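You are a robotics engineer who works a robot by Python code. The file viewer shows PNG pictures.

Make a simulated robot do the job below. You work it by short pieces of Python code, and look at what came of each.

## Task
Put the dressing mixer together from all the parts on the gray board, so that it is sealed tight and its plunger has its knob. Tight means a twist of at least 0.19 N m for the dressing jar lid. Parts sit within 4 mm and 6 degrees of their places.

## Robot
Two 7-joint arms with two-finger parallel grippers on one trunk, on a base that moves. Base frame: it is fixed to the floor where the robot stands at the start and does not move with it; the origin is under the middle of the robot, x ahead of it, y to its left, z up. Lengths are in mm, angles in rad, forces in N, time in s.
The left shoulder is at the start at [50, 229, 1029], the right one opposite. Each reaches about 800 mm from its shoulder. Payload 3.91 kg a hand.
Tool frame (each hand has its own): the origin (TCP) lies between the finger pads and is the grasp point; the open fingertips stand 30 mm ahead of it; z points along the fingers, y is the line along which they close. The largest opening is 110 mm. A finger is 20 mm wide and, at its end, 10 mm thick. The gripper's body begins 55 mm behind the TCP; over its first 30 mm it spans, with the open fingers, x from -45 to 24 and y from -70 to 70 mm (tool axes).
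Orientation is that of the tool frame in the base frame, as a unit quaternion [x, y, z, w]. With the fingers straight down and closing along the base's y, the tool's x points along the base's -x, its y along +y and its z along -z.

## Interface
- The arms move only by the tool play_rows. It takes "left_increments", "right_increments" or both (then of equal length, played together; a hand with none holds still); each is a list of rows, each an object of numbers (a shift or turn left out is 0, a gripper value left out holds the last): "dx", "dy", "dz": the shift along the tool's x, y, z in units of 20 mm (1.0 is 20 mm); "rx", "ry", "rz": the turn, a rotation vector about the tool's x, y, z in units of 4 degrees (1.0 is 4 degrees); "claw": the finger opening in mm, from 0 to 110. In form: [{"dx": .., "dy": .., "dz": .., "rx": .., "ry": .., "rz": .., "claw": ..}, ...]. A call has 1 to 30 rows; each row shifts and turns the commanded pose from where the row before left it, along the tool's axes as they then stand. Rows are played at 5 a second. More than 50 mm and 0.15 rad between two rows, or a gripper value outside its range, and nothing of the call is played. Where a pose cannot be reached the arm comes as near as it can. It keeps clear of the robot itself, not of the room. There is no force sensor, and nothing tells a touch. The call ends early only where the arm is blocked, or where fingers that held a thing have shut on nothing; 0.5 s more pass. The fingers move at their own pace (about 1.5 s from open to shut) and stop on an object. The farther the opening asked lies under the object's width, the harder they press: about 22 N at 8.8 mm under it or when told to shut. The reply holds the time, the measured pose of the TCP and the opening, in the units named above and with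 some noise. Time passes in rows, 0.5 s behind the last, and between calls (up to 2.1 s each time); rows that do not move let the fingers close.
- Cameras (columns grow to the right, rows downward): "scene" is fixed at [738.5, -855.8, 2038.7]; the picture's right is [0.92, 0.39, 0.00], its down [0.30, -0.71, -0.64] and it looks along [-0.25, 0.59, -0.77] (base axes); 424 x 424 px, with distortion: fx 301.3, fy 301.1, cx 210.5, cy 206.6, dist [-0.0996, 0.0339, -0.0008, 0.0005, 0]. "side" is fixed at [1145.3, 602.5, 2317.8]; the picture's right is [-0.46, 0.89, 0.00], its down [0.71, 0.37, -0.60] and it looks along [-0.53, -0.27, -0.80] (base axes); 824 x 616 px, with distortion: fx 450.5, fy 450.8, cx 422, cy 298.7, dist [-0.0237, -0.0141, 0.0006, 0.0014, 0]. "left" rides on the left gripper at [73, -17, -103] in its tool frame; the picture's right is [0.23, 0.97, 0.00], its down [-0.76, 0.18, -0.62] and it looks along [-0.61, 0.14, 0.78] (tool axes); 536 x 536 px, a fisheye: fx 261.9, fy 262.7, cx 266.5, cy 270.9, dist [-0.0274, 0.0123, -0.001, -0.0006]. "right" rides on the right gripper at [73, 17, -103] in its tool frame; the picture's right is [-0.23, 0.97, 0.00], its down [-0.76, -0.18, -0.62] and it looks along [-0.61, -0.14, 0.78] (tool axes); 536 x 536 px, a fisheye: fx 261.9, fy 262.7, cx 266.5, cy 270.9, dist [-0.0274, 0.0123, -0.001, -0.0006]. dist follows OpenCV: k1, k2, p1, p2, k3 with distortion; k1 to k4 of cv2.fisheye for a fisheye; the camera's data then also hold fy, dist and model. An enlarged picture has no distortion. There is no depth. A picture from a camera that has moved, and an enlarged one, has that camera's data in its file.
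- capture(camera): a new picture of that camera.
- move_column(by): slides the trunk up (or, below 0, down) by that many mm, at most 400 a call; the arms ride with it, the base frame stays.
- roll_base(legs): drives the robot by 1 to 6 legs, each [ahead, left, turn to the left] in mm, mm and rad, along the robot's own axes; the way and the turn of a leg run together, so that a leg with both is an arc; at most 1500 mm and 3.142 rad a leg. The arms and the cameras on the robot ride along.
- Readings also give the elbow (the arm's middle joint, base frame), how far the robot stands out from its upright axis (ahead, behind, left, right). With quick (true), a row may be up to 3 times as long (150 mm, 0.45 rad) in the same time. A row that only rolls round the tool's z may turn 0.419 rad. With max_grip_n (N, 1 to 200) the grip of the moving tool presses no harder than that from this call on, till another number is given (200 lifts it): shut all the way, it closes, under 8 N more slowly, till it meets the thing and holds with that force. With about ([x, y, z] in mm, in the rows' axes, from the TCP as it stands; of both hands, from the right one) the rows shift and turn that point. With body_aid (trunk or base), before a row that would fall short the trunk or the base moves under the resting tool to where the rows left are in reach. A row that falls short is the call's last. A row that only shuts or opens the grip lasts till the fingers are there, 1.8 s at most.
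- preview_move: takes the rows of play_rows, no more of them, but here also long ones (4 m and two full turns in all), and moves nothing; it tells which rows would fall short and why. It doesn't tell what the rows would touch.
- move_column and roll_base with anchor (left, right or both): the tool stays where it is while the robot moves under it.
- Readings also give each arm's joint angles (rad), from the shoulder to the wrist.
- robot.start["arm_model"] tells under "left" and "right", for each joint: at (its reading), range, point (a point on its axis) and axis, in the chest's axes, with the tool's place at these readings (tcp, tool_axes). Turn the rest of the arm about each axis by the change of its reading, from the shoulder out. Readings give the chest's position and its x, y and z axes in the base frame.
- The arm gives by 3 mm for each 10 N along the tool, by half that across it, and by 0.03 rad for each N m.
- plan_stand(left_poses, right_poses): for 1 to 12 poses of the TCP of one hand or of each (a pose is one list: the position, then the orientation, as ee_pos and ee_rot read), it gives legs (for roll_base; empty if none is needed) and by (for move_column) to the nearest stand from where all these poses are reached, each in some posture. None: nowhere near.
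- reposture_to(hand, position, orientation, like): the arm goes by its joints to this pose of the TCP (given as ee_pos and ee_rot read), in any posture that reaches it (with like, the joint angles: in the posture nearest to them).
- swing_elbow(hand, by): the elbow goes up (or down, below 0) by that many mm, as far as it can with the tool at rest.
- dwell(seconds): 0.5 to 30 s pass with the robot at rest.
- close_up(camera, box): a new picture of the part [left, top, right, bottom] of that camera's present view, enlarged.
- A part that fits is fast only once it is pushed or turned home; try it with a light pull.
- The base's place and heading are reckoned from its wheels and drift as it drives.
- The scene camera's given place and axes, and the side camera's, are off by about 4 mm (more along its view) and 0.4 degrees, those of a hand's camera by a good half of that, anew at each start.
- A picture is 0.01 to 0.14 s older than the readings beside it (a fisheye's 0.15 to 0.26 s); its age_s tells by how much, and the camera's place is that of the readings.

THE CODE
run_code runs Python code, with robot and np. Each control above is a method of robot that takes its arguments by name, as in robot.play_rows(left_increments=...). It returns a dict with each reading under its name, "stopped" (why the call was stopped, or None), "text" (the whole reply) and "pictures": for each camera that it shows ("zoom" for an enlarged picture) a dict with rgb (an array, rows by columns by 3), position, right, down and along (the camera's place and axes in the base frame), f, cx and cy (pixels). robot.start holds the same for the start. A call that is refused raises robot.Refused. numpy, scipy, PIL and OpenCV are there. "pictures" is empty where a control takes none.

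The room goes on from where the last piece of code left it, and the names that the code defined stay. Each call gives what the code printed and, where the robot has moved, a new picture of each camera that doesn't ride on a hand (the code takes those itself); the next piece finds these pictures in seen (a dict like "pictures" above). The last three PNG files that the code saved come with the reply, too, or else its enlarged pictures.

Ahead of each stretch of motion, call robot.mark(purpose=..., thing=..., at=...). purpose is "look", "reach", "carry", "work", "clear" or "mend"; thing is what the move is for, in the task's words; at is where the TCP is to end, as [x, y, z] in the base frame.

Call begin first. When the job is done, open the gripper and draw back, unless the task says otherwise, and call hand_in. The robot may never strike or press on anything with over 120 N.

Request:
begin()

```text
The code runs in /workdir/runs/start0.
time_s: 0.0
left_ee_pos: [413.9, -46.2, 1211.8]
left_ee_rot: [-0.001, 1.0, -0.001, -0.001]
left_grip_width: 109.9
left_joint angles: [2.461, -0.168, -1.822, 0.668, -0.693, 2.011, -2.215]
left_elbow: [245.4, 156.9, 1261.7]
right_ee_pos: [256.5, -377.4, 1174.9]
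right_ee_rot: [-0.001, 1.0, 0.0, 0.0]
right_grip_width: 110.1
right_joint angles: [0.312, 2.248, 0.346, 1.751, -0.716, 2.011, -2.747]
right_elbow: [8.7, -465.4, 1220.3]
trunk travel left (down, up): [-249.0, 254.0]
robot x, y, heading: [-1.1, -0.9, -0.002]
stands out: [462.0, 295.0, 295.0, 538.0]
chest position: [-1.1, 1.0, 1029.4]
chest axes: [[1.0, 0.0, 0.0], [0.0, 1.0, 0.0], [0.0, 0.0, 1.0]]
at 0 s; pictures: scene, side
```

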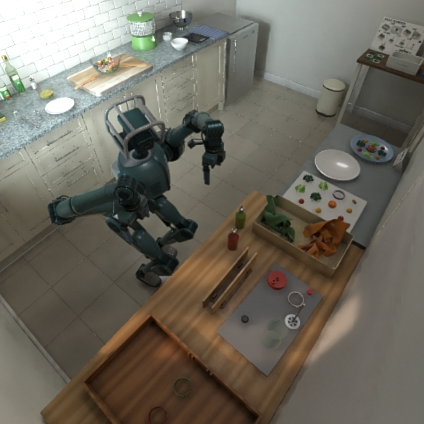

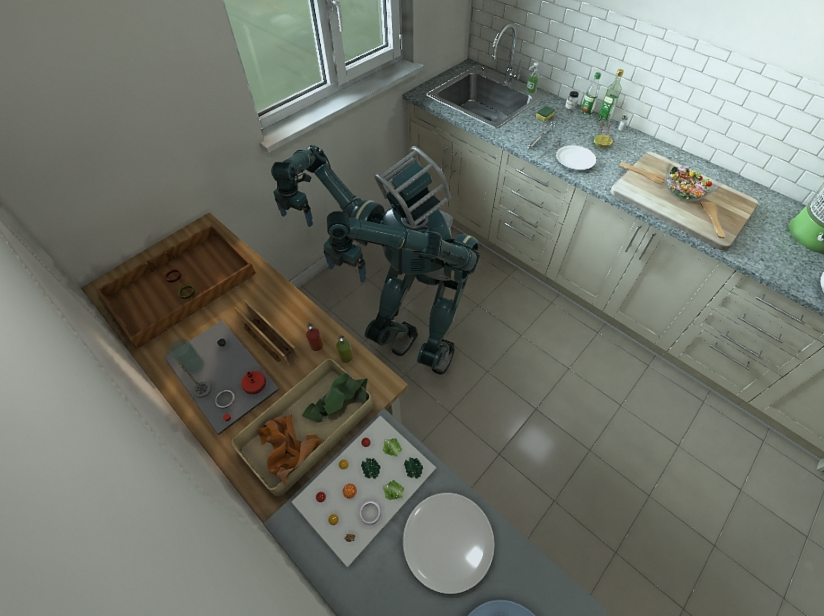

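```python
print(robot.start.keys())
print(robot.start['text'])
print(robot.start['arm_model'])
a=robot.close_up(camera='scene', box=[210,255,330,375])
b=robot.close_up(camera='side', box=[160,315,285,440])
print(a['text']); print({k:v for k,v in a['pictures']['zoom'].items() if k!='rgb'}, a['pictures']['zoom']['rgb'].shape)
```

```text
dict_keys(['stopped', 'text', 'time_s', 'left_ee_pos', 'left_ee_rot', 'left_grip_width', 'left_joint angles', 'left_elbow', 'right_ee_pos', 'right_ee_rot', 'right_grip_width', 'right_joint angles', 'right_elbow', 'trunk travel left (down, up)', 'robot x, y, heading', 'stands out', 'chest position', 'chest axes', 'pictures', 'arm_model'])
time_s: 0.0
left_ee_pos: [413.9, -46.2, 1211.8]
left_ee_rot: [-0.001, 1.0, -0.001, -0.001]
left_grip_width: 109.9
left_joint angles: [2.461, -0.168, -1.822, 0.668, -0.693, 2.011, -2.215]
left_elbow: [245.4, 156.9, 1261.7]
right_ee_pos: [256.5, -377.4, 1174.9]
right_ee_rot: [-0.001, 1.0, 0.0, 0.0]
right_grip_width: 110.1
right_joint angles: [0.312, 2.248, 0.346, 1.751, -0.716, 2.011, -2.747]
right_elbow: [8.7, -465.4, 1220.3]
trunk travel left (down, up): [-249.0, 254.0]
robot x, y, heading: [-1.1, -0.9, -0.002]
stands out: [462.0, 295.0, 295.0, 538.0]
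chest position: [-1.1, 1.0, 1029.4]
chest axes: [[1.0, 0.0, 0.0], [0.0, 1.0, 0.0], [0.0, 0.0, 1.0]]
{'left': {'at': [2.46022, -0.1672, -1.82247, 0.66811, -0.69272, 2.00992, -2.21535], 'range': [[-1.15192, 2.96706], [-0.40143, 2.56563], [-2.56563, 2.56563], [0.03491, 2.51327], [-2.86234, 2.86234], [-2.00713, 2.00713], [-3.00197, 3.00197]], 'point': [[50.0, 164.6, 0.0], [50.0, 229.0, 0.0], [107.8, 213.5, 71.2], [244.4, 158.3, 231.8], [302.9, 101.9, 286.6], [414.0, -45.4, 373.7], [414.0, -45.5, 318.7]], 'axis': [[0.0, -1.0, 0.0], [-0.7767, 0.0, 0.6298], [-0.6211, 0.1664, -0.7659], [0.7784, 0.2456, -0.5778], [-0.5445, 0.7222, -0.4265], [0.7985, 0.6019, -0.0002], [-0.0007, 0.0013, 1.0]], 'slides': [False, False, False, False, False, False, False], 'tcp': [414.1, -45.7, 183.7], 'tool_axes': [[-1.0, -0.0013, -0.0007], [-0.0013, 1.0, -0.0013], [0.0007, -0.0013, -1.0]]}, 'right': {'at': [0.31259, 2.24729, 0.34505, 1.75057, -0.71646, 2.00992, -2.74767], 'range': [[-1.15192, 2.96706], [-0.40143, 2.56563], [-2.56563, 2.56563], [0.03491, 2.51327], [-2.86234, 2.86234], [-2.00713, 2.00713], [-3.00197, 3.00197]], 'point': [[50.0, -164.6, 0.0], [50.0, -229.0, 0.0], [32.1, -301.5, 55.4], [6.6, -466.5, 195.5], [85.9, -447.7, 250.0], [256.4, -376.8, 336.7], [256.4, -376.8, 281.7]], 'axis': [[0.0, -1.0, 0.0], [-0.9515, 0.0, -0.3076], [-0.1926, -0.7797, 0.5958], [-0.5475, 0.5892, 0.5942], [0.8357, 0.3477, 0.4252], [-0.384, 0.9233, -0.0002], [0.0001, -0.0002, -1.0]], 'slides': [False, False, False, False, False, False, False], 'tcp': [256.4, -376.8, 146.7], 'tool_axes': [[-1.0, -0.0002, -0.0001], [-0.0002, 1.0, -0.0002], [0.0001, -0.0002, -1.0]]}}
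3.32 times; it has an f, cx and cy of its own
{'position': array([ 738.5, -855.8, 2038.7]), 'right': array([0.922 , 0.3872, 0.    ]), 'down': array([ 0.2979, -0.7093, -0.6388]), 'along': array([-0.2474,  0.589 , -0.7694]), 'f': 1001.4, 'cx': 5.6, 'cy': -161.4, 'age_s': 0.08} (424, 424, 3)
at 0 s; pictures: 002_zoom.png, 003_zoom.png
```

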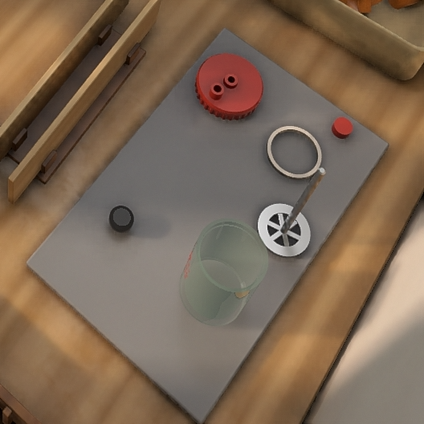

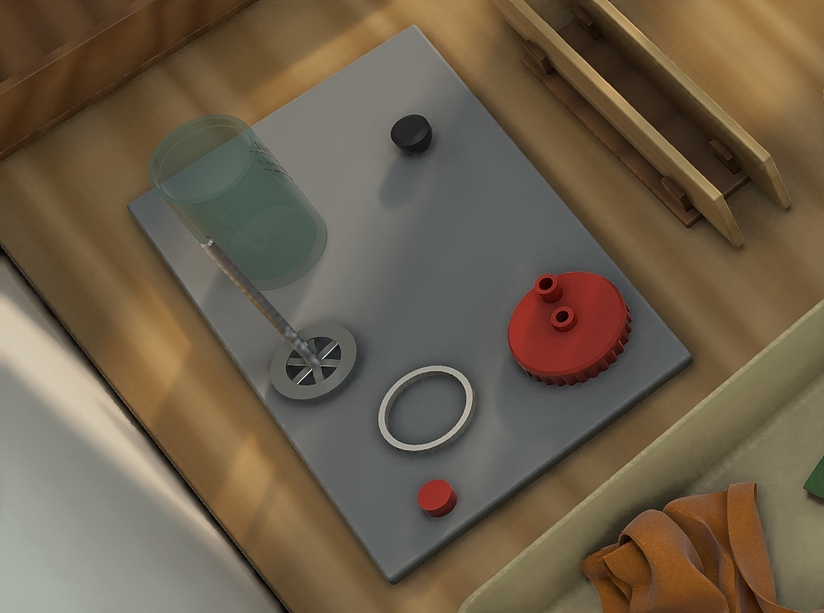

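```python
from PIL import Image
import cv2
Z={}
def zoom(name,cam,box):
    r=robot.close_up(camera=cam, box=box)
    Z[name]=r['pictures']['zoom']
    return Z[name]
zoom('s_jar','side',[160,325,230,405])
zoom('s_lid','side',[228,362,278,402])
zoom('s_ring','side',[205,382,255,428])
for k in Z: print(k, Z[k]['rgb'].shape, Z[k]['f'], Z[k]['cx'], Z[k]['cy'])
```

```text
s_jar (613, 824, 3) 3402.7 2145.7 -199.5
s_lid (613, 824, 3) 6387.1 2823.9 -880.3
s_ring (613, 824, 3) 5895.8 2947.3 -1094.5
at 0 s; pictures: 004_zoom.png, 005_zoom.png, 006_zoom.png
```

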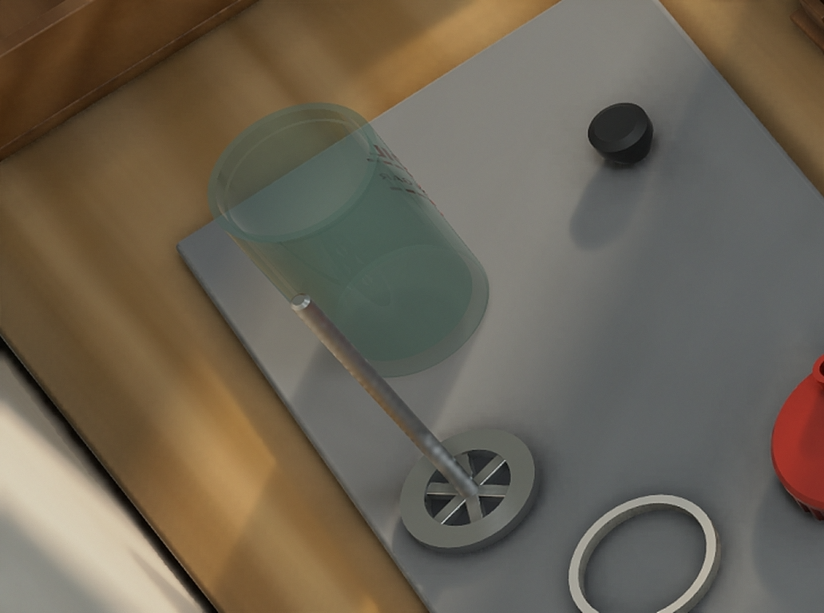

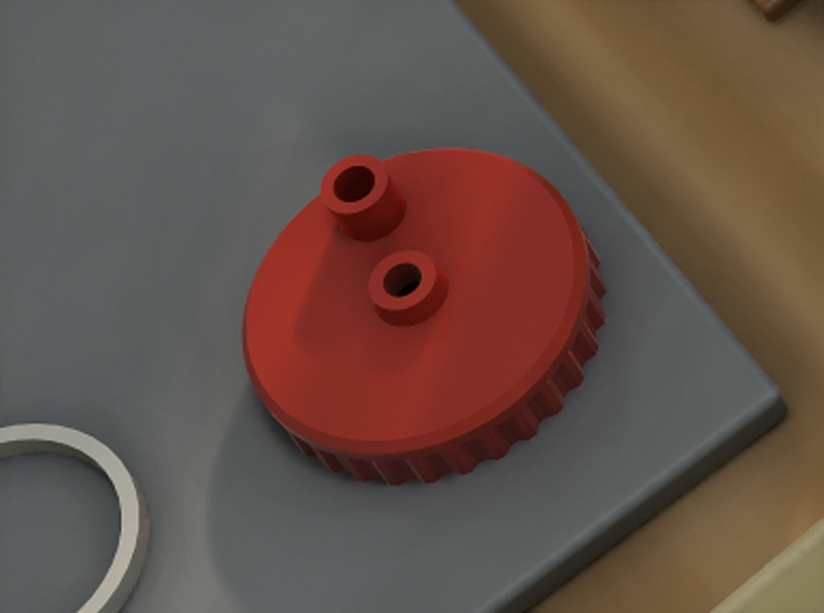

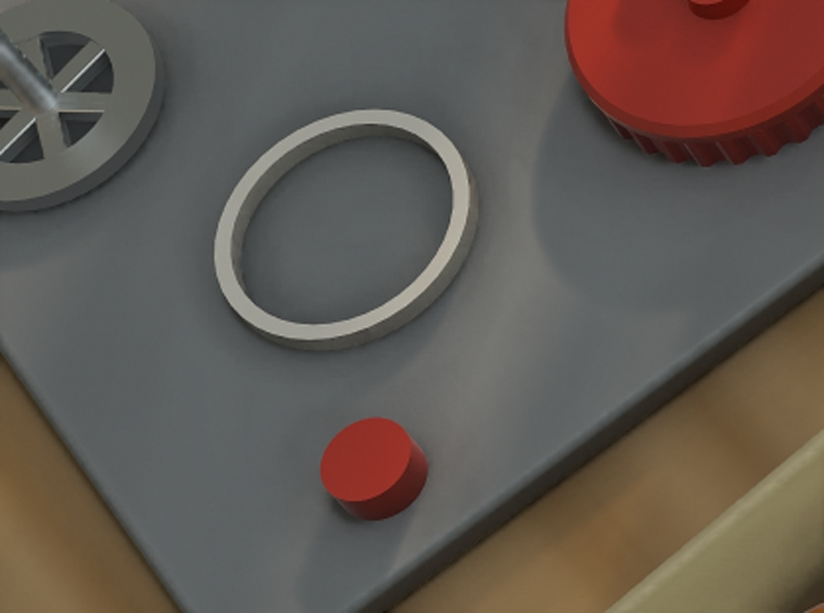

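```python
zoom('c_jar','scene',[252,297,310,355])
zoom('c_lid','scene',[260,262,320,312])
zoom('c_knob','scene',[225,298,265,338])
for k in Z: print(k, Z[k]['rgb'].shape, Z[k]['f'], Z[k]['cx'], Z[k]['cy'])
```

```text
s_jar (613, 824, 3) 3402.7 2145.7 -199.5
s_lid (613, 824, 3) 6387.1 2823.9 -880.3
s_ring (613, 824, 3) 5895.8 2947.3 -1094.5
c_jar (424, 424, 3) 2054.7 -281.6 -624.1
c_lid (424, 424, 3) 2048.8 -338.7 -345.7
c_knob (424, 424, 3) 3036.1 -142.5 -931.3
at 0 s; pictures: 007_zoom.png, 008_zoom.png, 009_zoom.png
```

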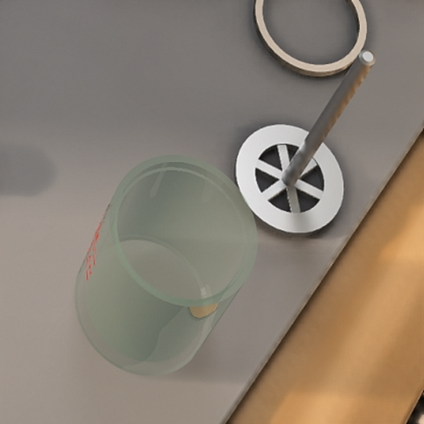

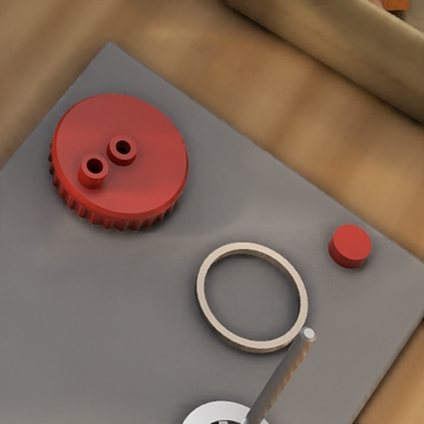

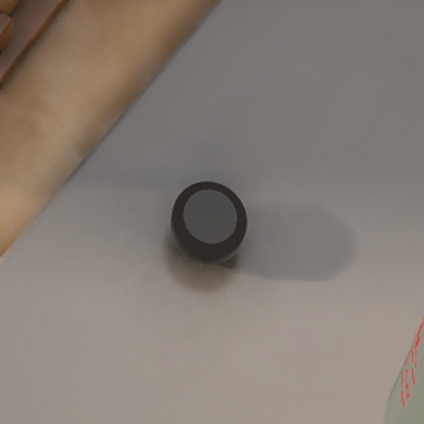

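```python
Z['c_all']=a['pictures']['zoom']; Z['s_all']=b['pictures']['zoom']
def ray(p,u,v):
    d=np.array(p['along'])+np.array(p['right'])*(u-p['cx'])/p['f']+np.array(p['down'])*(v-p['cy'])/p.get('fy',p['f'])
    return np.array(p['position'],float), d/np.linalg.norm(d)
def proj(p,X):
    d=np.atleast_2d(X)-np.array(p['position'])
    z=d@np.array(p['along'])
    return np.stack([p['cx']+p['f']*(d@np.array(p['right']))/z, p['cy']+p.get('fy',p['f'])*(d@np.array(p['down']))/z],-1)
def tri(*obs):
    A=np.zeros((3,3));B=np.zeros(3);R=[]
    for p,u,v in obs:
        o,d=ray(Z[p] if isinstance(p,str) else p,u,v); M=np.eye(3)-np.outer(d,d);A+=M;B+=M@o;R.append((o,M))
    X=np.linalg.solve(A,B)
    return X.round(1),[round(float(np.linalg.norm(M@(X-o))),1) for o,M in R]
def onz(p,u,v,z):
    o,d=ray(Z[p] if isinstance(p,str) else p,u,v); return (o+d*(z-o[2])/d[2]).round(1)
np.set_printoptions(suppress=True,precision=3,linewidth=150)
print('corner1',tri(('c_all',226,29),('s_all',692,357)))
print('corner2',tri(('c_all',388,145),('s_all',392,579)))
print('corner3',tri(('c_all',27,263),('s_all',414,25)))
print('corner4',tri(('c_all',203,421),('s_all',128,205)))
print('rod top',tri(('c_jar',367.5,57.5),('s_jar',300.5,300.5)))
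print('disc',tri(('c_jar',290,178),('s_jar',468,488)))
print('jar top',tri(('c_jar',183.5,231),('s_jar',294,172)))
print('lid hole',tri(('c_lid',123,147),('s_lid',402,279)))
print('lid spout',tri(('c_lid',94.5,165.5),('s_lid',354,183)))
print('lid top',tri(('c_lid',121,155),('s_lid',412,295)))
print('ring',tri(('c_lid',252,295),('s_ring',342,224)))
print('cap',tri(('c_lid',351,242),('s_ring',366,459)))
print('knob',tri(('c_knob',210,216),('s_jar',617,124)))
```

```text
corner1 (array([ 760.1, -153.1,  874.9]), [5.9, 5.9])
corner2 (array([ 981.7, -230.4,  874.7]), [7.2, 7.2])
corner3 (array([ 631.7, -526.9,  879.5]), [6.4, 6.4])
corner4 (array([ 854.6, -601.4,  882.1]), [7.2, 7.2])
rod top (array([ 886.9, -384.1, 1062.9]), [6.7, 6.7])
disc (array([ 887.4, -383.1,  887.1]), [7.4, 7.4])
jar top (array([ 829.7, -477.8, 1008.1]), [6.6, 6.6])
lid hole (array([ 784.5, -237.9,  907. ]), [7.0, 7.0])
lid spout (array([ 771.7, -260.4,  915.1]), [7.0, 7.0])
lid top (array([ 784.7, -238.4,  897.9]), [6.7, 6.7])
ring (array([ 878.4, -288.4,  886.4]), [7.5, 7.5])
cap (array([ 924.9, -236.2,  890.9]), [7.8, 7.8])
knob (array([ 713.5, -446.3,  902.6]), [6.5, 6.5])
at 0 s; pictures: none, as the robot has not moved
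```

```python
L0=robot.capture(camera='left'); R0=robot.capture(camera='right')
print(L0['text'])
print({k:v for k,v in L0['pictures']['left'].items() if k!='rgb'})
print({k:v for k,v in R0['pictures']['right'].items() if k!='rgb'})
print(L0.keys())
Image.fromarray(L0['pictures']['left']['rgb']).resize((1072,1072),Image.LANCZOS).save('l.png')
Image.fromarray(R0['pictures']['right']['rgb']).resize((1072,1072),Image.LANCZOS).save('r.png')
zoom('c_tab','scene',[20,170,380,424]); zoom('s_tab','side',[60,190,460,540])
Image.fromarray(Z['s_tab']['rgb']).save('t.png')
```

```text
taken
{'position': array([ 339.9,  -63.1, 1313.9]), 'right': array([-0.228,  0.974,  0.001]), 'down': array([0.761, 0.178, 0.624]), 'along': array([ 0.607,  0.143, -0.781]), 'f': 261.9, 'cx': 266.5, 'cy': 270.9, 'fy': 262.7, 'dist': array([-0.027,  0.012, -0.001, -0.001]), 'model': 'fisheye', 'age_s': 0.219}
{'position': array([ 182.3, -358.8, 1277.7]), 'right': array([0.227, 0.974, 0.   ]), 'down': array([ 0.761, -0.177,  0.624]), 'along': array([ 0.608, -0.141, -0.781]), 'f': 261.9, 'cx': 266.5, 'cy': 270.9, 'fy': 262.7, 'dist': array([-0.027,  0.012, -0.001, -0.001]), 'model': 'fisheye', 'age_s': 0.223}
dict_keys(['stopped', 'text', 'taken', 'pictures'])
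at 0 s; pictures: l.png, r.png, t.png
```

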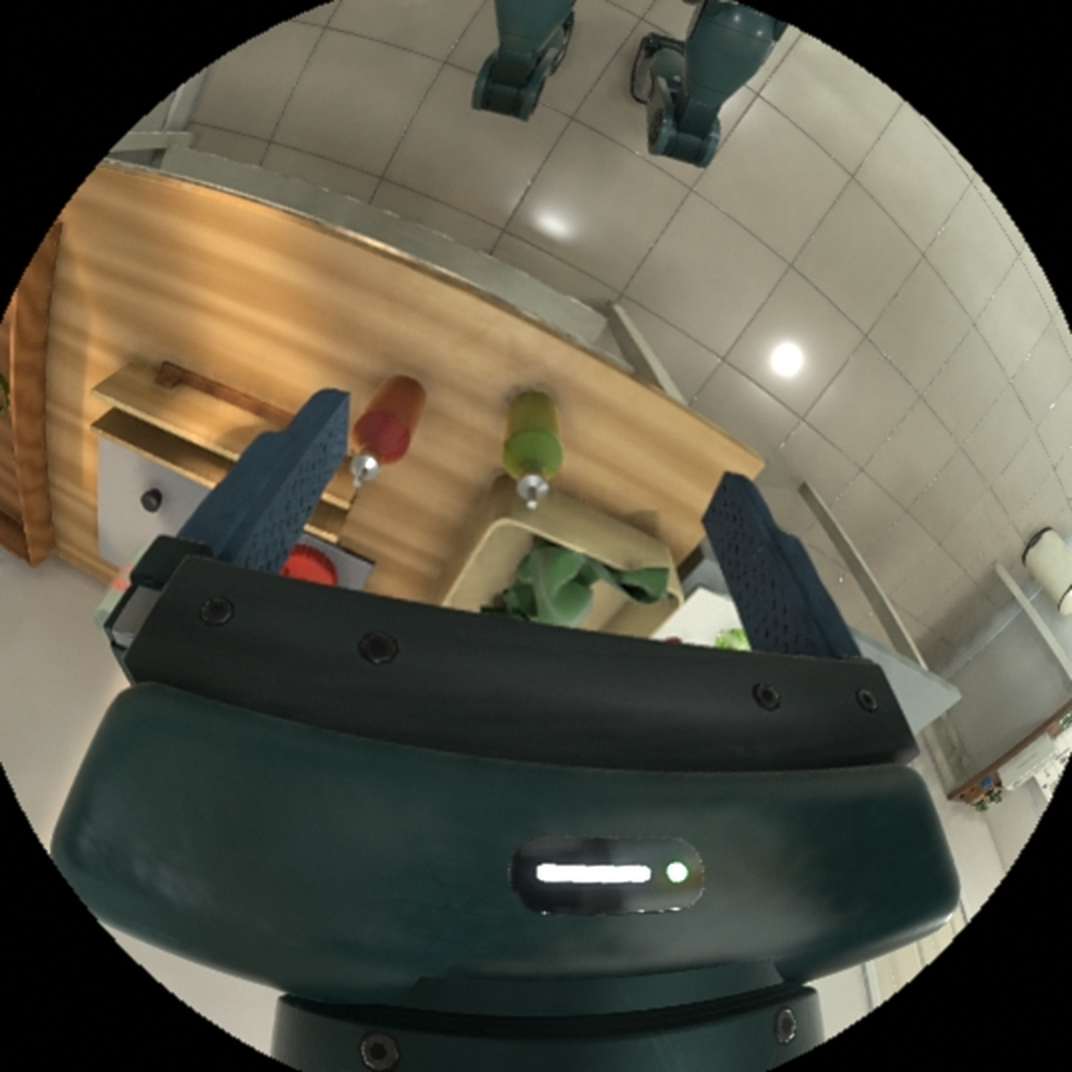

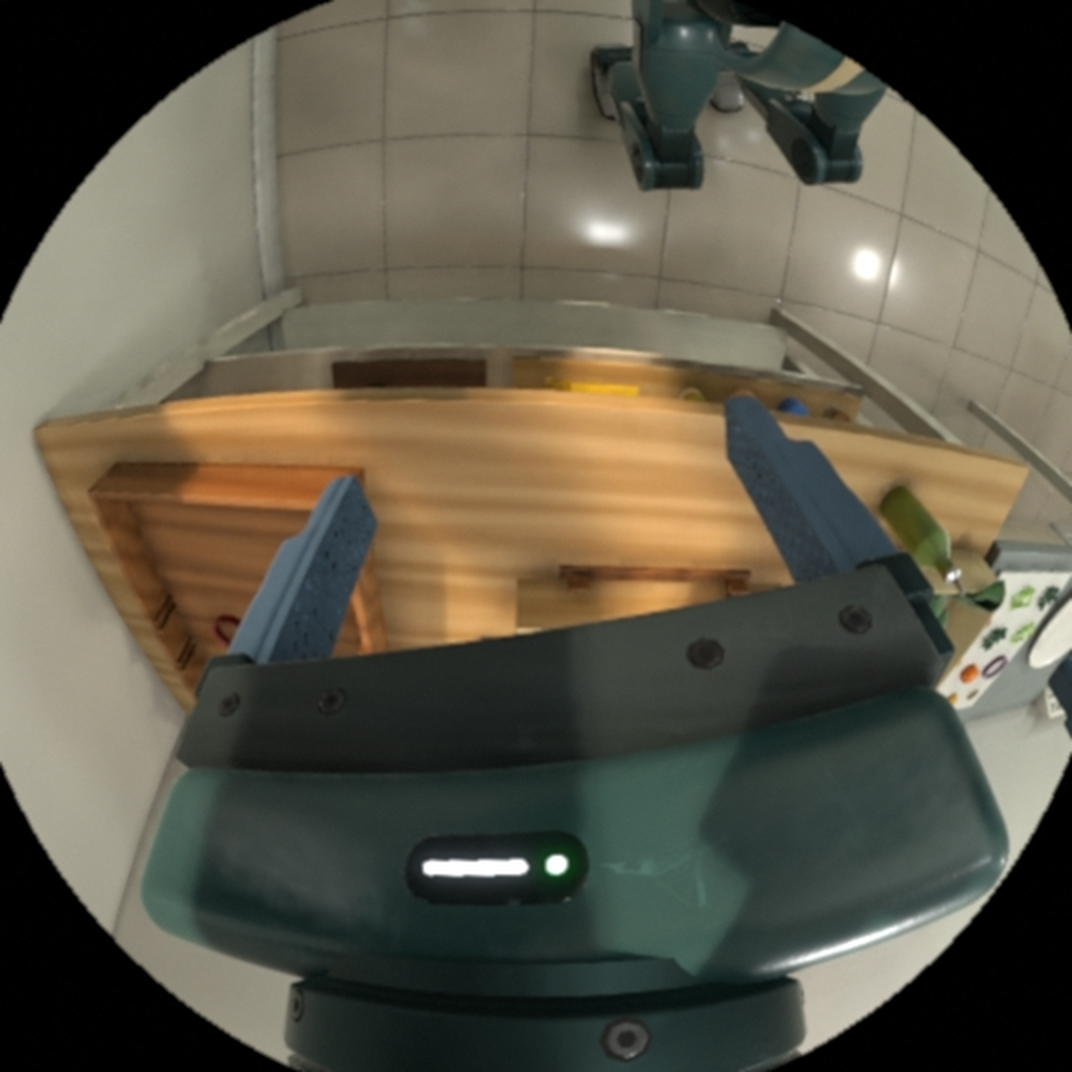

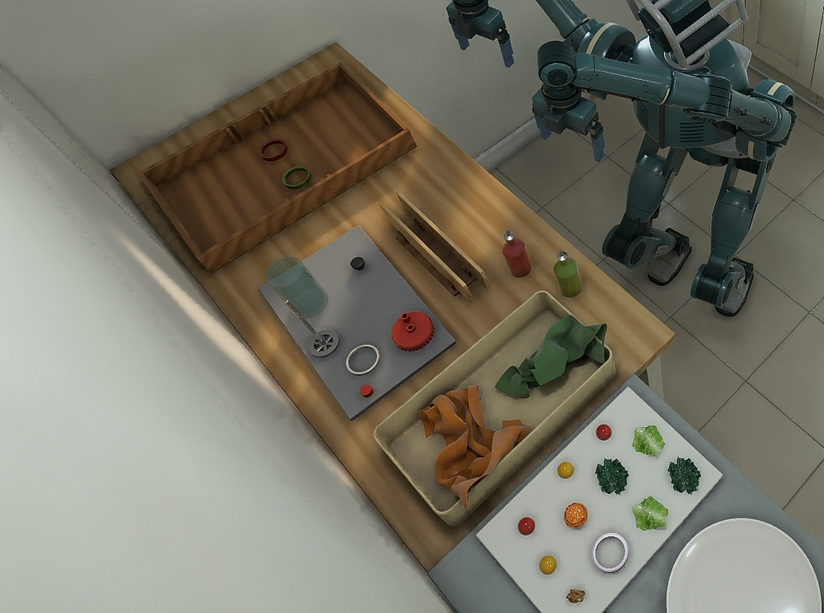

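```python
zt=870
for n,(u,v) in dict(fl=(675,337),fr=(336,42),br=(110,171),bl=(428,571)).items(): print(n,onz('s_tab',u,v,zt))
zoom('c_rack','scene',[190,195,280,320]); zoom('s_rack','side',[225,290,365,380])
Image.fromarray(Z['c_rack']['rgb']).resize((848,848),Image.LANCZOS).save('a.png')
Image.fromarray(Z['s_rack']['rgb']).save('b.png')
Image.fromarray(Z['c_tab']['rgb']).resize((848,848),Image.LANCZOS).save('c.png')
```

```text
fl [549.3 241.2 870. ]
fr [  194.  -1014.5   870. ]
br [  787.2 -1178.3   870. ]
bl [1131.5   69.9  870. ]
at 0 s; pictures: a.png, b.png, c.png
```

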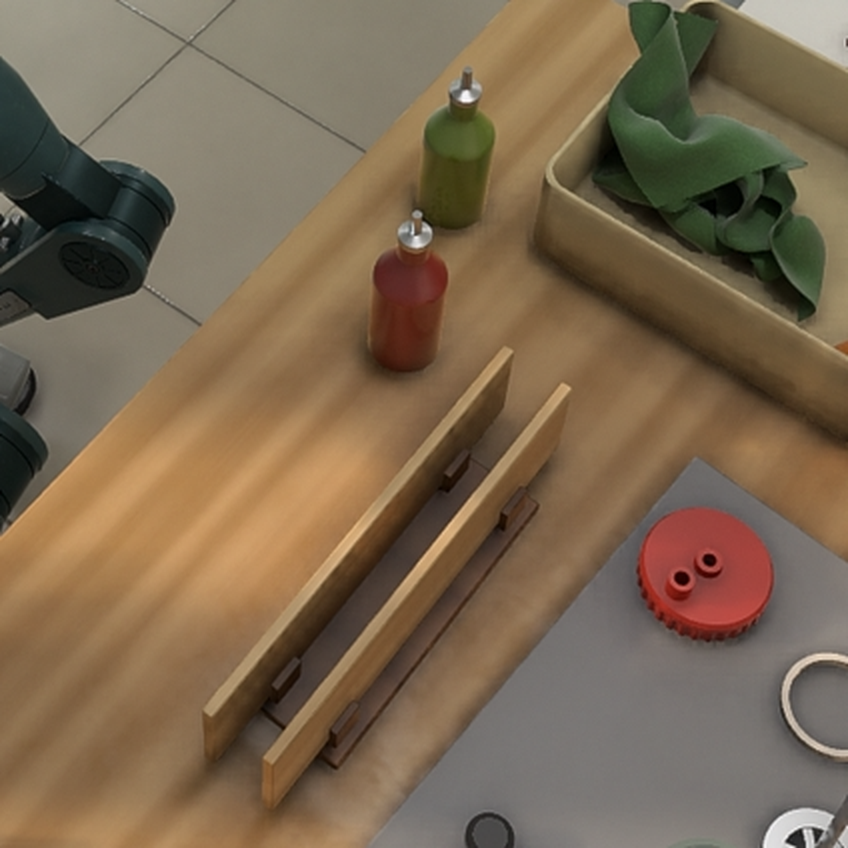

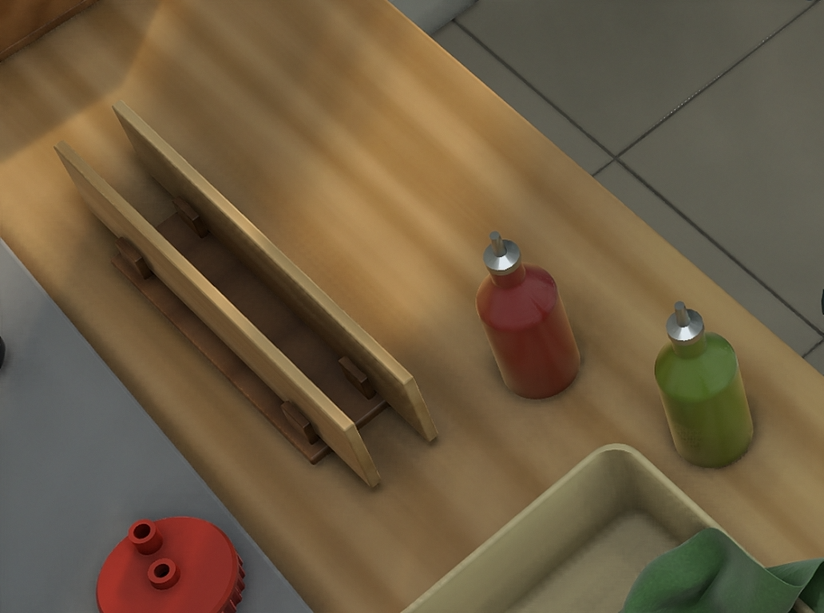

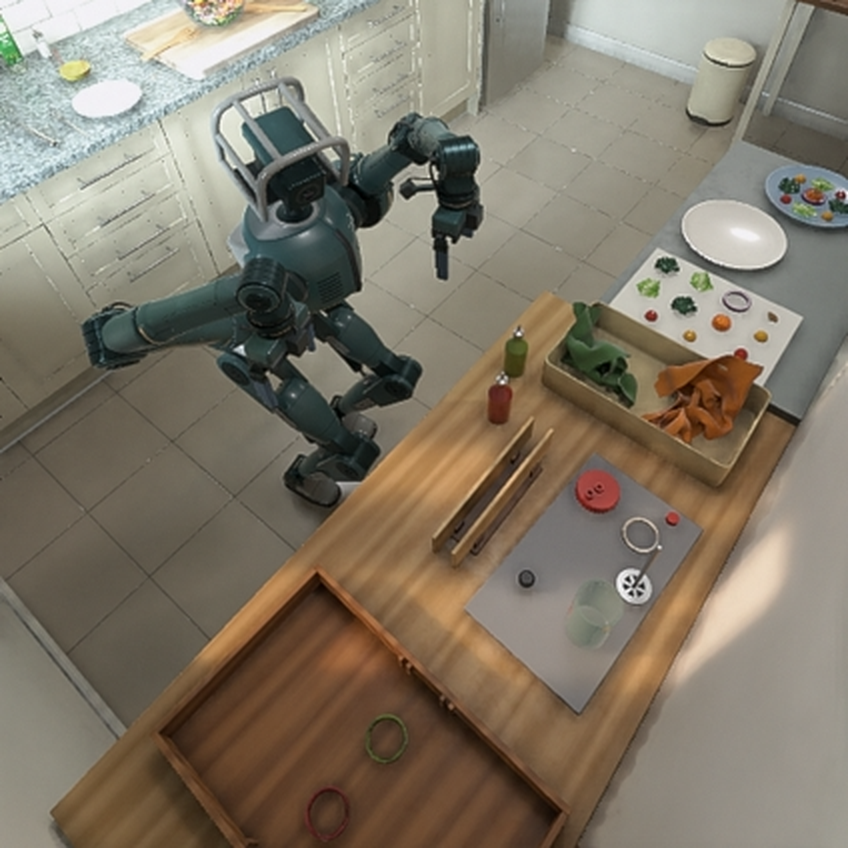

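```python
from scipy.spatial.transform import Rotation as Rot
TH=np.radians(-15.8)
RT=Rot.from_euler('z',TH).as_matrix()   # table axes in base
def T(X): return (RT.T@np.array(X,float)).round(1)
def B(U): return RT@np.array(U,float)
pts=dict(
 red_tip=tri(('c_rack',417/2,213/2),('s_rack',495,235)),
 green_tip=tri(('c_rack',468/2,70/2),('s_rack',679,305)),
 rk1=tri(('c_rack',509/2,349/2),('s_rack',408,380)),
 rk2=tri(('c_rack',566/2,385/2),('s_rack',349,424)),
 rk3=tri(('c_rack',208/2,712/2),('s_rack',117,104)),
 rk4=tri(('c_rack',268/2,761/2),('s_rack',58,144)),
 bin=tri(('c_rack',548/2,178/2),('s_rack',617,446)),
 tray=tri(('c_tab',318/2,569/2),('s_tab',411,130)),
 tabfl=tri(('c_tab',547/2,293/2),('s_tab',675,337)),
 tabfr=tri(('c_tab',52/2,812/2),('s_tab',336,42)))
for k,v in pts.items(): print(k,v,T(v[0]))
P0=dict(jar=[829.7,-477.8,1008],rod=[887,-383.5,1063],ring=[878.4,-288.4,886],cap=[924.9,-236.2,891],lid=[784.6,-238,898],knob=[713.5,-446.3,902.6])
for k,v in P0.items(): print(k,T(v))
Rdown=np.diag([-1.,1,-1])
def Rt(yaw=0,pitch=0):
    # yaw (deg) relative to the table, pitch = fingers leaning forward from straight down
    return RT@Rot.from_euler('z',yaw,degrees=True).as_matrix()@Rot.from_euler('y',-pitch,degrees=True).as_matrix()@Rdown
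def pose(X,R): return [float(x) for x in X]+[float(x) for x in Rot.from_matrix(R).as_quat()]
for k,v in P0.items():
  for pitch in (0,30,60):
    for h in ('left','right'):
        try:
            r=robot.plan_stand(**{h+'_poses':[pose(np.array(v)+[0,0,20],Rt(0,pitch))]})
            print(k,pitch,h,r['text'].replace('\n',' | '))
        except robot.Refused as e: print(k,h,e)
```

```text
red_tip (array([ 551. , -140.1, 1018.4]), [5.8, 5.8]) [ 568.3   15.2 1018.4]
green_tip (array([ 541.9,  -16.4, 1017.3]), [5.5, 5.5]) [ 525.9  131.8 1017.3]
rk1 (array([ 627.8, -166.3,  945.4]), [6.1, 6.1]) [649.4  10.9 945.4]
rk2 (array([ 669. , -178.3,  946.7]), [6.0, 6.0]) [692.3  10.6 946.7]
rk3 (array([ 547.1, -459. ,  947.8]), [6.1, 6.1]) [ 651.4 -292.7  947.8]
rk4 (array([ 588.9, -471.6,  947.4]), [6.4, 6.4]) [ 695.1 -293.4  947.4]
bin (array([609.2, -27.8, 947.1]), [5.5, 5.5]) [593.8 139.1 947.1]
tray (array([ 380.1, -574.2,  922.1]), [1.0, 1.0]) [ 522.1 -449.   922.1]
tabfl (array([538.3, 238.4, 856.6]), [5.2, 5.2]) [453.1 376.  856.6]
tabfr (array([  193.3, -1009.5,   875.4]), [3.6, 3.6]) [ 460.9 -918.7  875.4]
jar [ 928.4 -233.8 1008. ]
rod [ 957.9 -127.5 1063. ]
ring [923.7 -38.3 886. ]
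cap [954.3  24.6 891. ]
lid [819.8 -15.4 898. ]
knob [ 808.1 -235.2  902.6]
jar 0 left legs: [[150.0, -225.0, 0.0], [0.0, 0.0, -1.571]] | by: 200.0
jar 0 right legs: [[150.0, -225.0, 0.0], [0.0, 0.0, 1.047]] | by: 200.0
jar 30 left legs: [[150.0, -225.0, 0.0], [0.0, 0.0, -1.047]] | by: 100.0
jar 30 right legs: [[150.0, -150.0, 0.0], [0.0, 0.0, 0.262]] | by: 100.0
jar 60 left legs: [[150.0, -150.0, 0.0], [0.0, 0.0, -1.047]] | by: 0.0
jar 60 right legs: [[150.0, -150.0, 0.0]] | by: 0.0
rod 0 left legs: [[150.0, -225.0, 0.0], [0.0, 0.0, -1.571]] | by: 200.0
rod 0 right legs: [[150.0, -225.0, 0.0], [0.0, 0.0, 1.047]] | by: 200.0
rod 30 left legs: [[150.0, -225.0, 0.0], [0.0, 0.0, -1.047]] | by: 100.0
rod 30 right legs: [[150.0, -150.0, 0.0], [0.0, 0.0, 0.524]] | by: 200.0
rod 60 left legs: [[150.0, -150.0, 0.0], [0.0, 0.0, -1.047]] | by: 0.0
rod 60 right legs: [[225.0, 75.0, 0.0]] | by: 100.0
ring 0 left legs: [[150.0, -225.0, 0.0], [0.0, 0.0, -1.571]] | by: 0.0
ring 0 right legs: [[150.0, -150.0, 0.0], [0.0, 0.0, 1.047]] | by: 0.0
ring 30 left legs: [[150.0, -75.0, 0.0], [0.0, 0.0, -1.047]] | by: 0.0
ring 30 right legs: [[225.0, 75.0, 0.0], [0.0, 0.0, 0.262]] | by: 0.0
ring 60 left legs: [[150.0, -150.0, 0.0], [0.0, 0.0, -0.524]] | by: 0.0
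ring 60 right legs: [[225.0, 75.0, 0.0]] | by: 0.0
cap 0 left legs: [[225.0, 75.0, 0.0], [0.0, 0.0, -1.571]] | by: 0.0
cap 0 right legs: [[225.0, 75.0, 0.0], [0.0, 0.0, 1.047]] | by: 0.0
cap 30 left legs: [[150.0, -150.0, 0.0], [0.0, 0.0, -1.047]] | by: 0.0
cap 30 right legs: [[225.0, 75.0, 0.0], [0.0, 0.0, 0.524]] | by: 0.0
cap 60 left legs: [[150.0, -225.0, 0.0], [0.0, 0.0, -0.524]] | by: 0.0
cap 60 right legs: [[225.0, 75.0, 0.0]] | by: 0.0
lid 0 left legs: [[150.0, -75.0, 0.0], [0.0, 0.0, -1.047]] | by: 0.0
lid 0 right legs: [[225.0, 75.0, 0.0], [0.0, 0.0, 0.262]] | by: 0.0
lid 30 left legs: [[150.0, -225.0, 0.0], [0.0, 0.0, -0.262]] | by: 0.0
lid 30 right legs: [[150.0, 0.0, 0.0]] | by: 0.0
lid 60 left legs: [[150.0, -225.0, 0.0]] | by: 0.0
lid 60 right legs: [[150.0, 0.0, 0.0]] | by: 0.0
knob 0 left legs: [[150.0, -225.0, 0.0], [0.0, 0.0, -1.047]] | by: 0.0
knob 0 right legs: [[150.0, -75.0, 0.0], [0.0, 0.0, 0.262]] | by: 0.0
knob 30 left legs: [[150.0, -225.0, 0.0], [0.0, 0.0, -0.524]] | by: 0.0
knob 30 right legs: [[150.0, 0.0, 0.0]] | by: 0.0
knob 60 left legs: [[150.0, -225.0, 0.0], [0.0, 0.0, -0.262]] | by: 0.0
knob 60 right legs: [[75.0, 0.0, 0.0]] | by: 0.0
at 0 s; pictures: scene, side
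```

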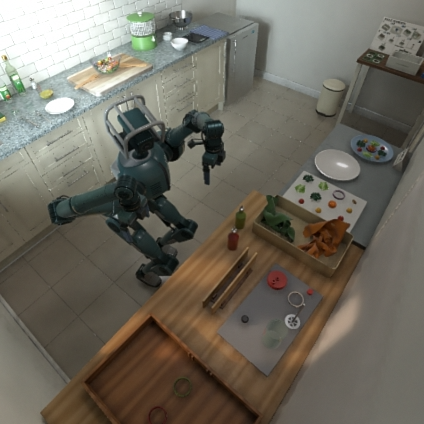

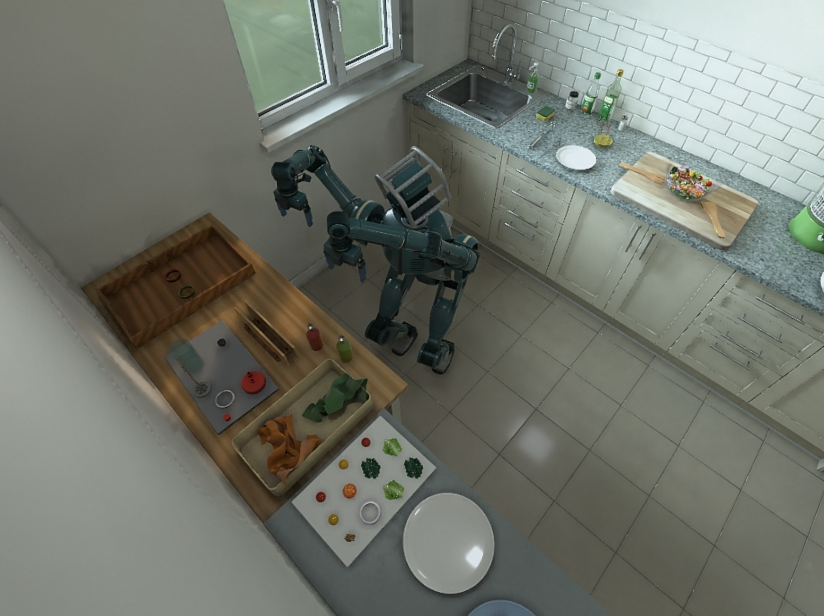

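```python
zoom('s_hl','side',[310,200,385,290]); zoom('s_hr','side',[260,140,335,230]); zoom('c_hl','scene',[168,105,252,189])
Image.fromarray(Z['s_hl']['rgb']).save('a.png');Image.fromarray(Z['s_hr']['rgb']).save('b.png')
Image.fromarray(Z['c_hl']['rgb']).resize((848,848),Image.LANCZOS).save('c.png')
AM=robot.start['arm_model']
def fk(h,q,full=False):
    m=AM[h]; R=np.eye(3); t=np.zeros(3); P=[];A=[]
    for i in range(7):
        ax=np.array(m['axis'][i]);ax=ax/np.linalg.norm(ax); p=np.array(m['point'][i])
        P.append(R@p+t);A.append(R@ax)
        Ri=Rot.from_rotvec(ax*(q[i]-m['at'][i])).as_matrix()
        t=t+R@(p-Ri@p); R=R@Ri
    X=R@np.array(m['tcp'])+t; Rr=R@np.array(m['tool_axes']).T
    return (X,Rr,np.array(P),np.array(A)) if full else (X,Rr)
for h in('left','right'):
    print(h,fk(h,robot.start[h+'_joint angles']))
    X,Rr,P,A=fk(h,np.zeros(7),True); print(X,Rr,P,A,sep='\n')
    for e in (0.035,0.2,0.4,0.6,0.8,1.0):
        X,Rr,P,A=fk(h,[0,0,0,e,0,0,0],True); print(e,np.linalg.norm(P[5]-P[1]))
```

```text
left (array([413.663, -45.875, 183.886]), array([[-1.   , -0.001,  0.001],
       [-0.001,  1.   , -0.   ],
       [-0.001, -0.   , -1.   ]]))
[  49.888  229.021 -800.019]
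[[-1.  0.  0.]
 [ 0.  1.  0.]
 [-0.  0. -1.]]
[[  50.     164.6      0.   ]
 [  50.     229.       0.   ]
 [  49.952  228.978  -93.008]
 [  69.93   229.019 -310.033]
 [  49.977  229.007 -405.992]
 [  49.88   228.982 -610.019]
 [  49.881  229.035 -665.019]]
[[ 0. -1.  0.]
 [ 1.  0.  0.]
 [ 0. -0.  1.]
 [-0. -1. -0.]
 [ 0. -0.  1.]
 [-0. -1. -0.]
 [-0. -0.  1.]]
0.035 610.625114929039
0.2 610.9636775172412
0.4 605.805612989675
0.6 594.5962292977568
0.8 577.4476250043582
1.0 554.5313086561927
right (array([ 256.174, -376.556,  146.774]), array([[-1.   , -0.   , -0.001],
       [-0.   ,  1.   , -0.001],
       [ 0.001, -0.001, -1.   ]]))
[  50.053 -229.004 -799.986]
[[-1. -0.  0.]
 [-0.  1.  0.]
 [-0.  0. -1.]]
[[  50.    -164.6      0.   ]
 [  50.    -229.       0.   ]
 [  50.017 -229.009  -92.983]
 [  70.037 -229.008 -310.014]
 [  50.023 -229.058 -405.991]
 [  50.061 -229.026 -609.986]
 [  50.064 -229.036 -664.986]]
[[ 0. -1.  0.]
 [-1.  0. -0.]
 [ 0. -0. -1.]
 [ 0. -1.  0.]
 [ 0. -0. -1.]
 [ 0. -1. -0.]
 [ 0.  0. -1.]]
0.035 610.5927921558186
0.2 610.9339160923812
0.4 605.7792277235006
0.6 594.5734858588763
0.8 577.4287527629008
1.0 554.5164984661155
at 0 s; pictures: a.png, b.png, c.png
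```

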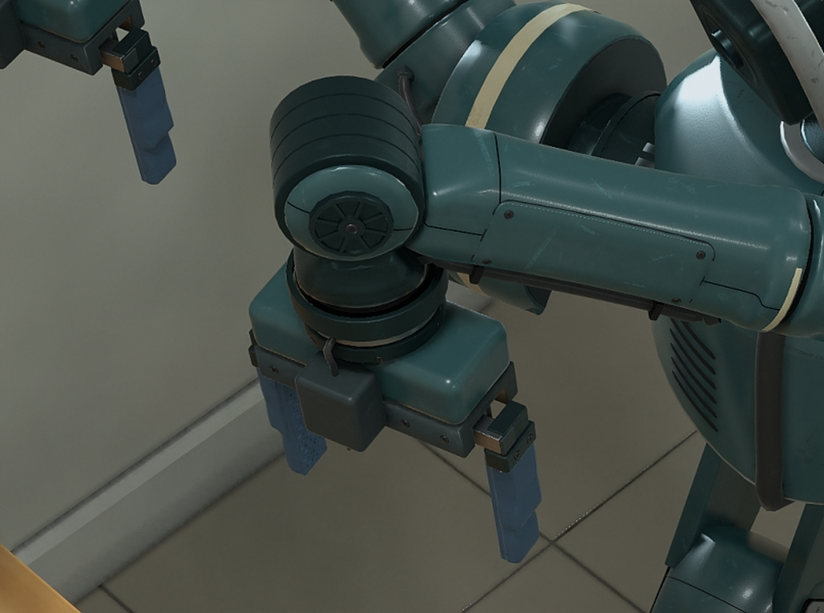

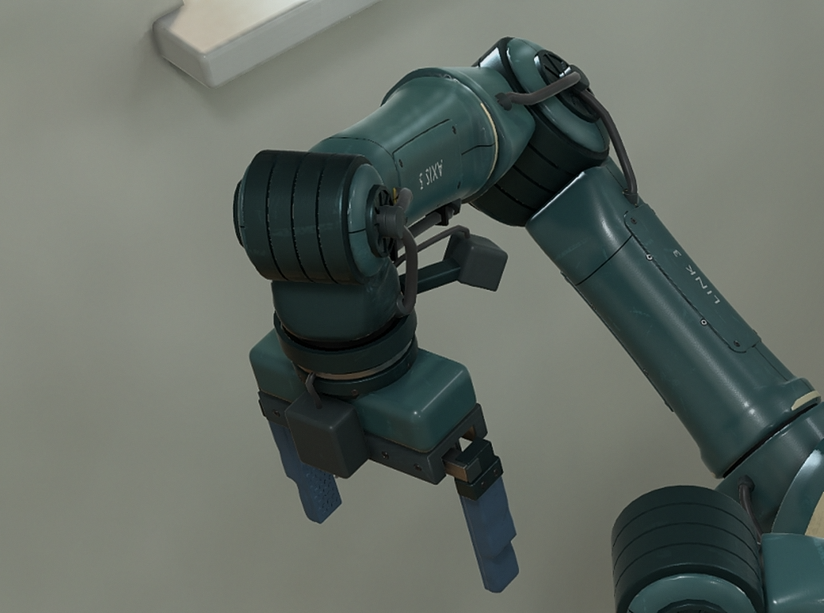

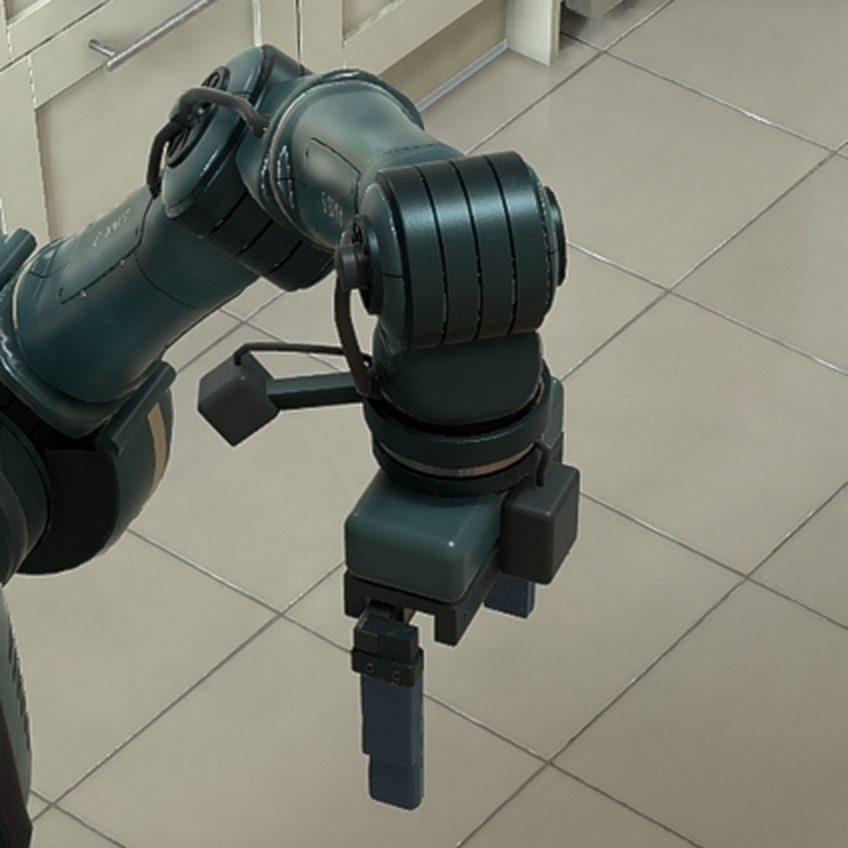

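```python
zoom('l_a','left',[30,170,300,330]); zoom('r_a','right',[240,130,536,330]); zoom('r_b','right',[0,110,260,330])
for k in ('l_a','r_a','r_b'):
    print({kk:v for kk,v in Z[k].items() if kk!='rgb'},Z[k]['rgb'].shape)
    Image.fromarray(Z[k]['rgb']).resize((1072,1072),Image.LANCZOS).save(k+'.png')
```

```text
{'position': array([ 339.9,  -63.1, 1313.9]), 'right': array([-0.228,  0.974,  0.001]), 'down': array([0.761, 0.178, 0.624]), 'along': array([ 0.607,  0.143, -0.781]), 'f': 343.0, 'cx': 489.2, 'cy': 314.5, 'age_s': 0.219} (536, 536, 3)
{'position': array([ 182.3, -358.8, 1277.7]), 'right': array([0.227, 0.974, 0.   ]), 'down': array([ 0.761, -0.177,  0.624]), 'along': array([ 0.608, -0.141, -0.781]), 'f': 211.3, 'cx': 82.7, 'cy': 452.9, 'age_s': 0.223} (536, 536, 3)
{'position': array([ 182.3, -358.8, 1277.7]), 'right': array([0.227, 0.974, 0.   ]), 'down': array([ 0.761, -0.177,  0.624]), 'along': array([ 0.608, -0.141, -0.781]), 'f': 211.8, 'cx': 454.1, 'cy': 454.1, 'age_s': 0.223} (536, 536, 3)
at 0 s; pictures: l_a.png, r_a.png, r_b.png
```

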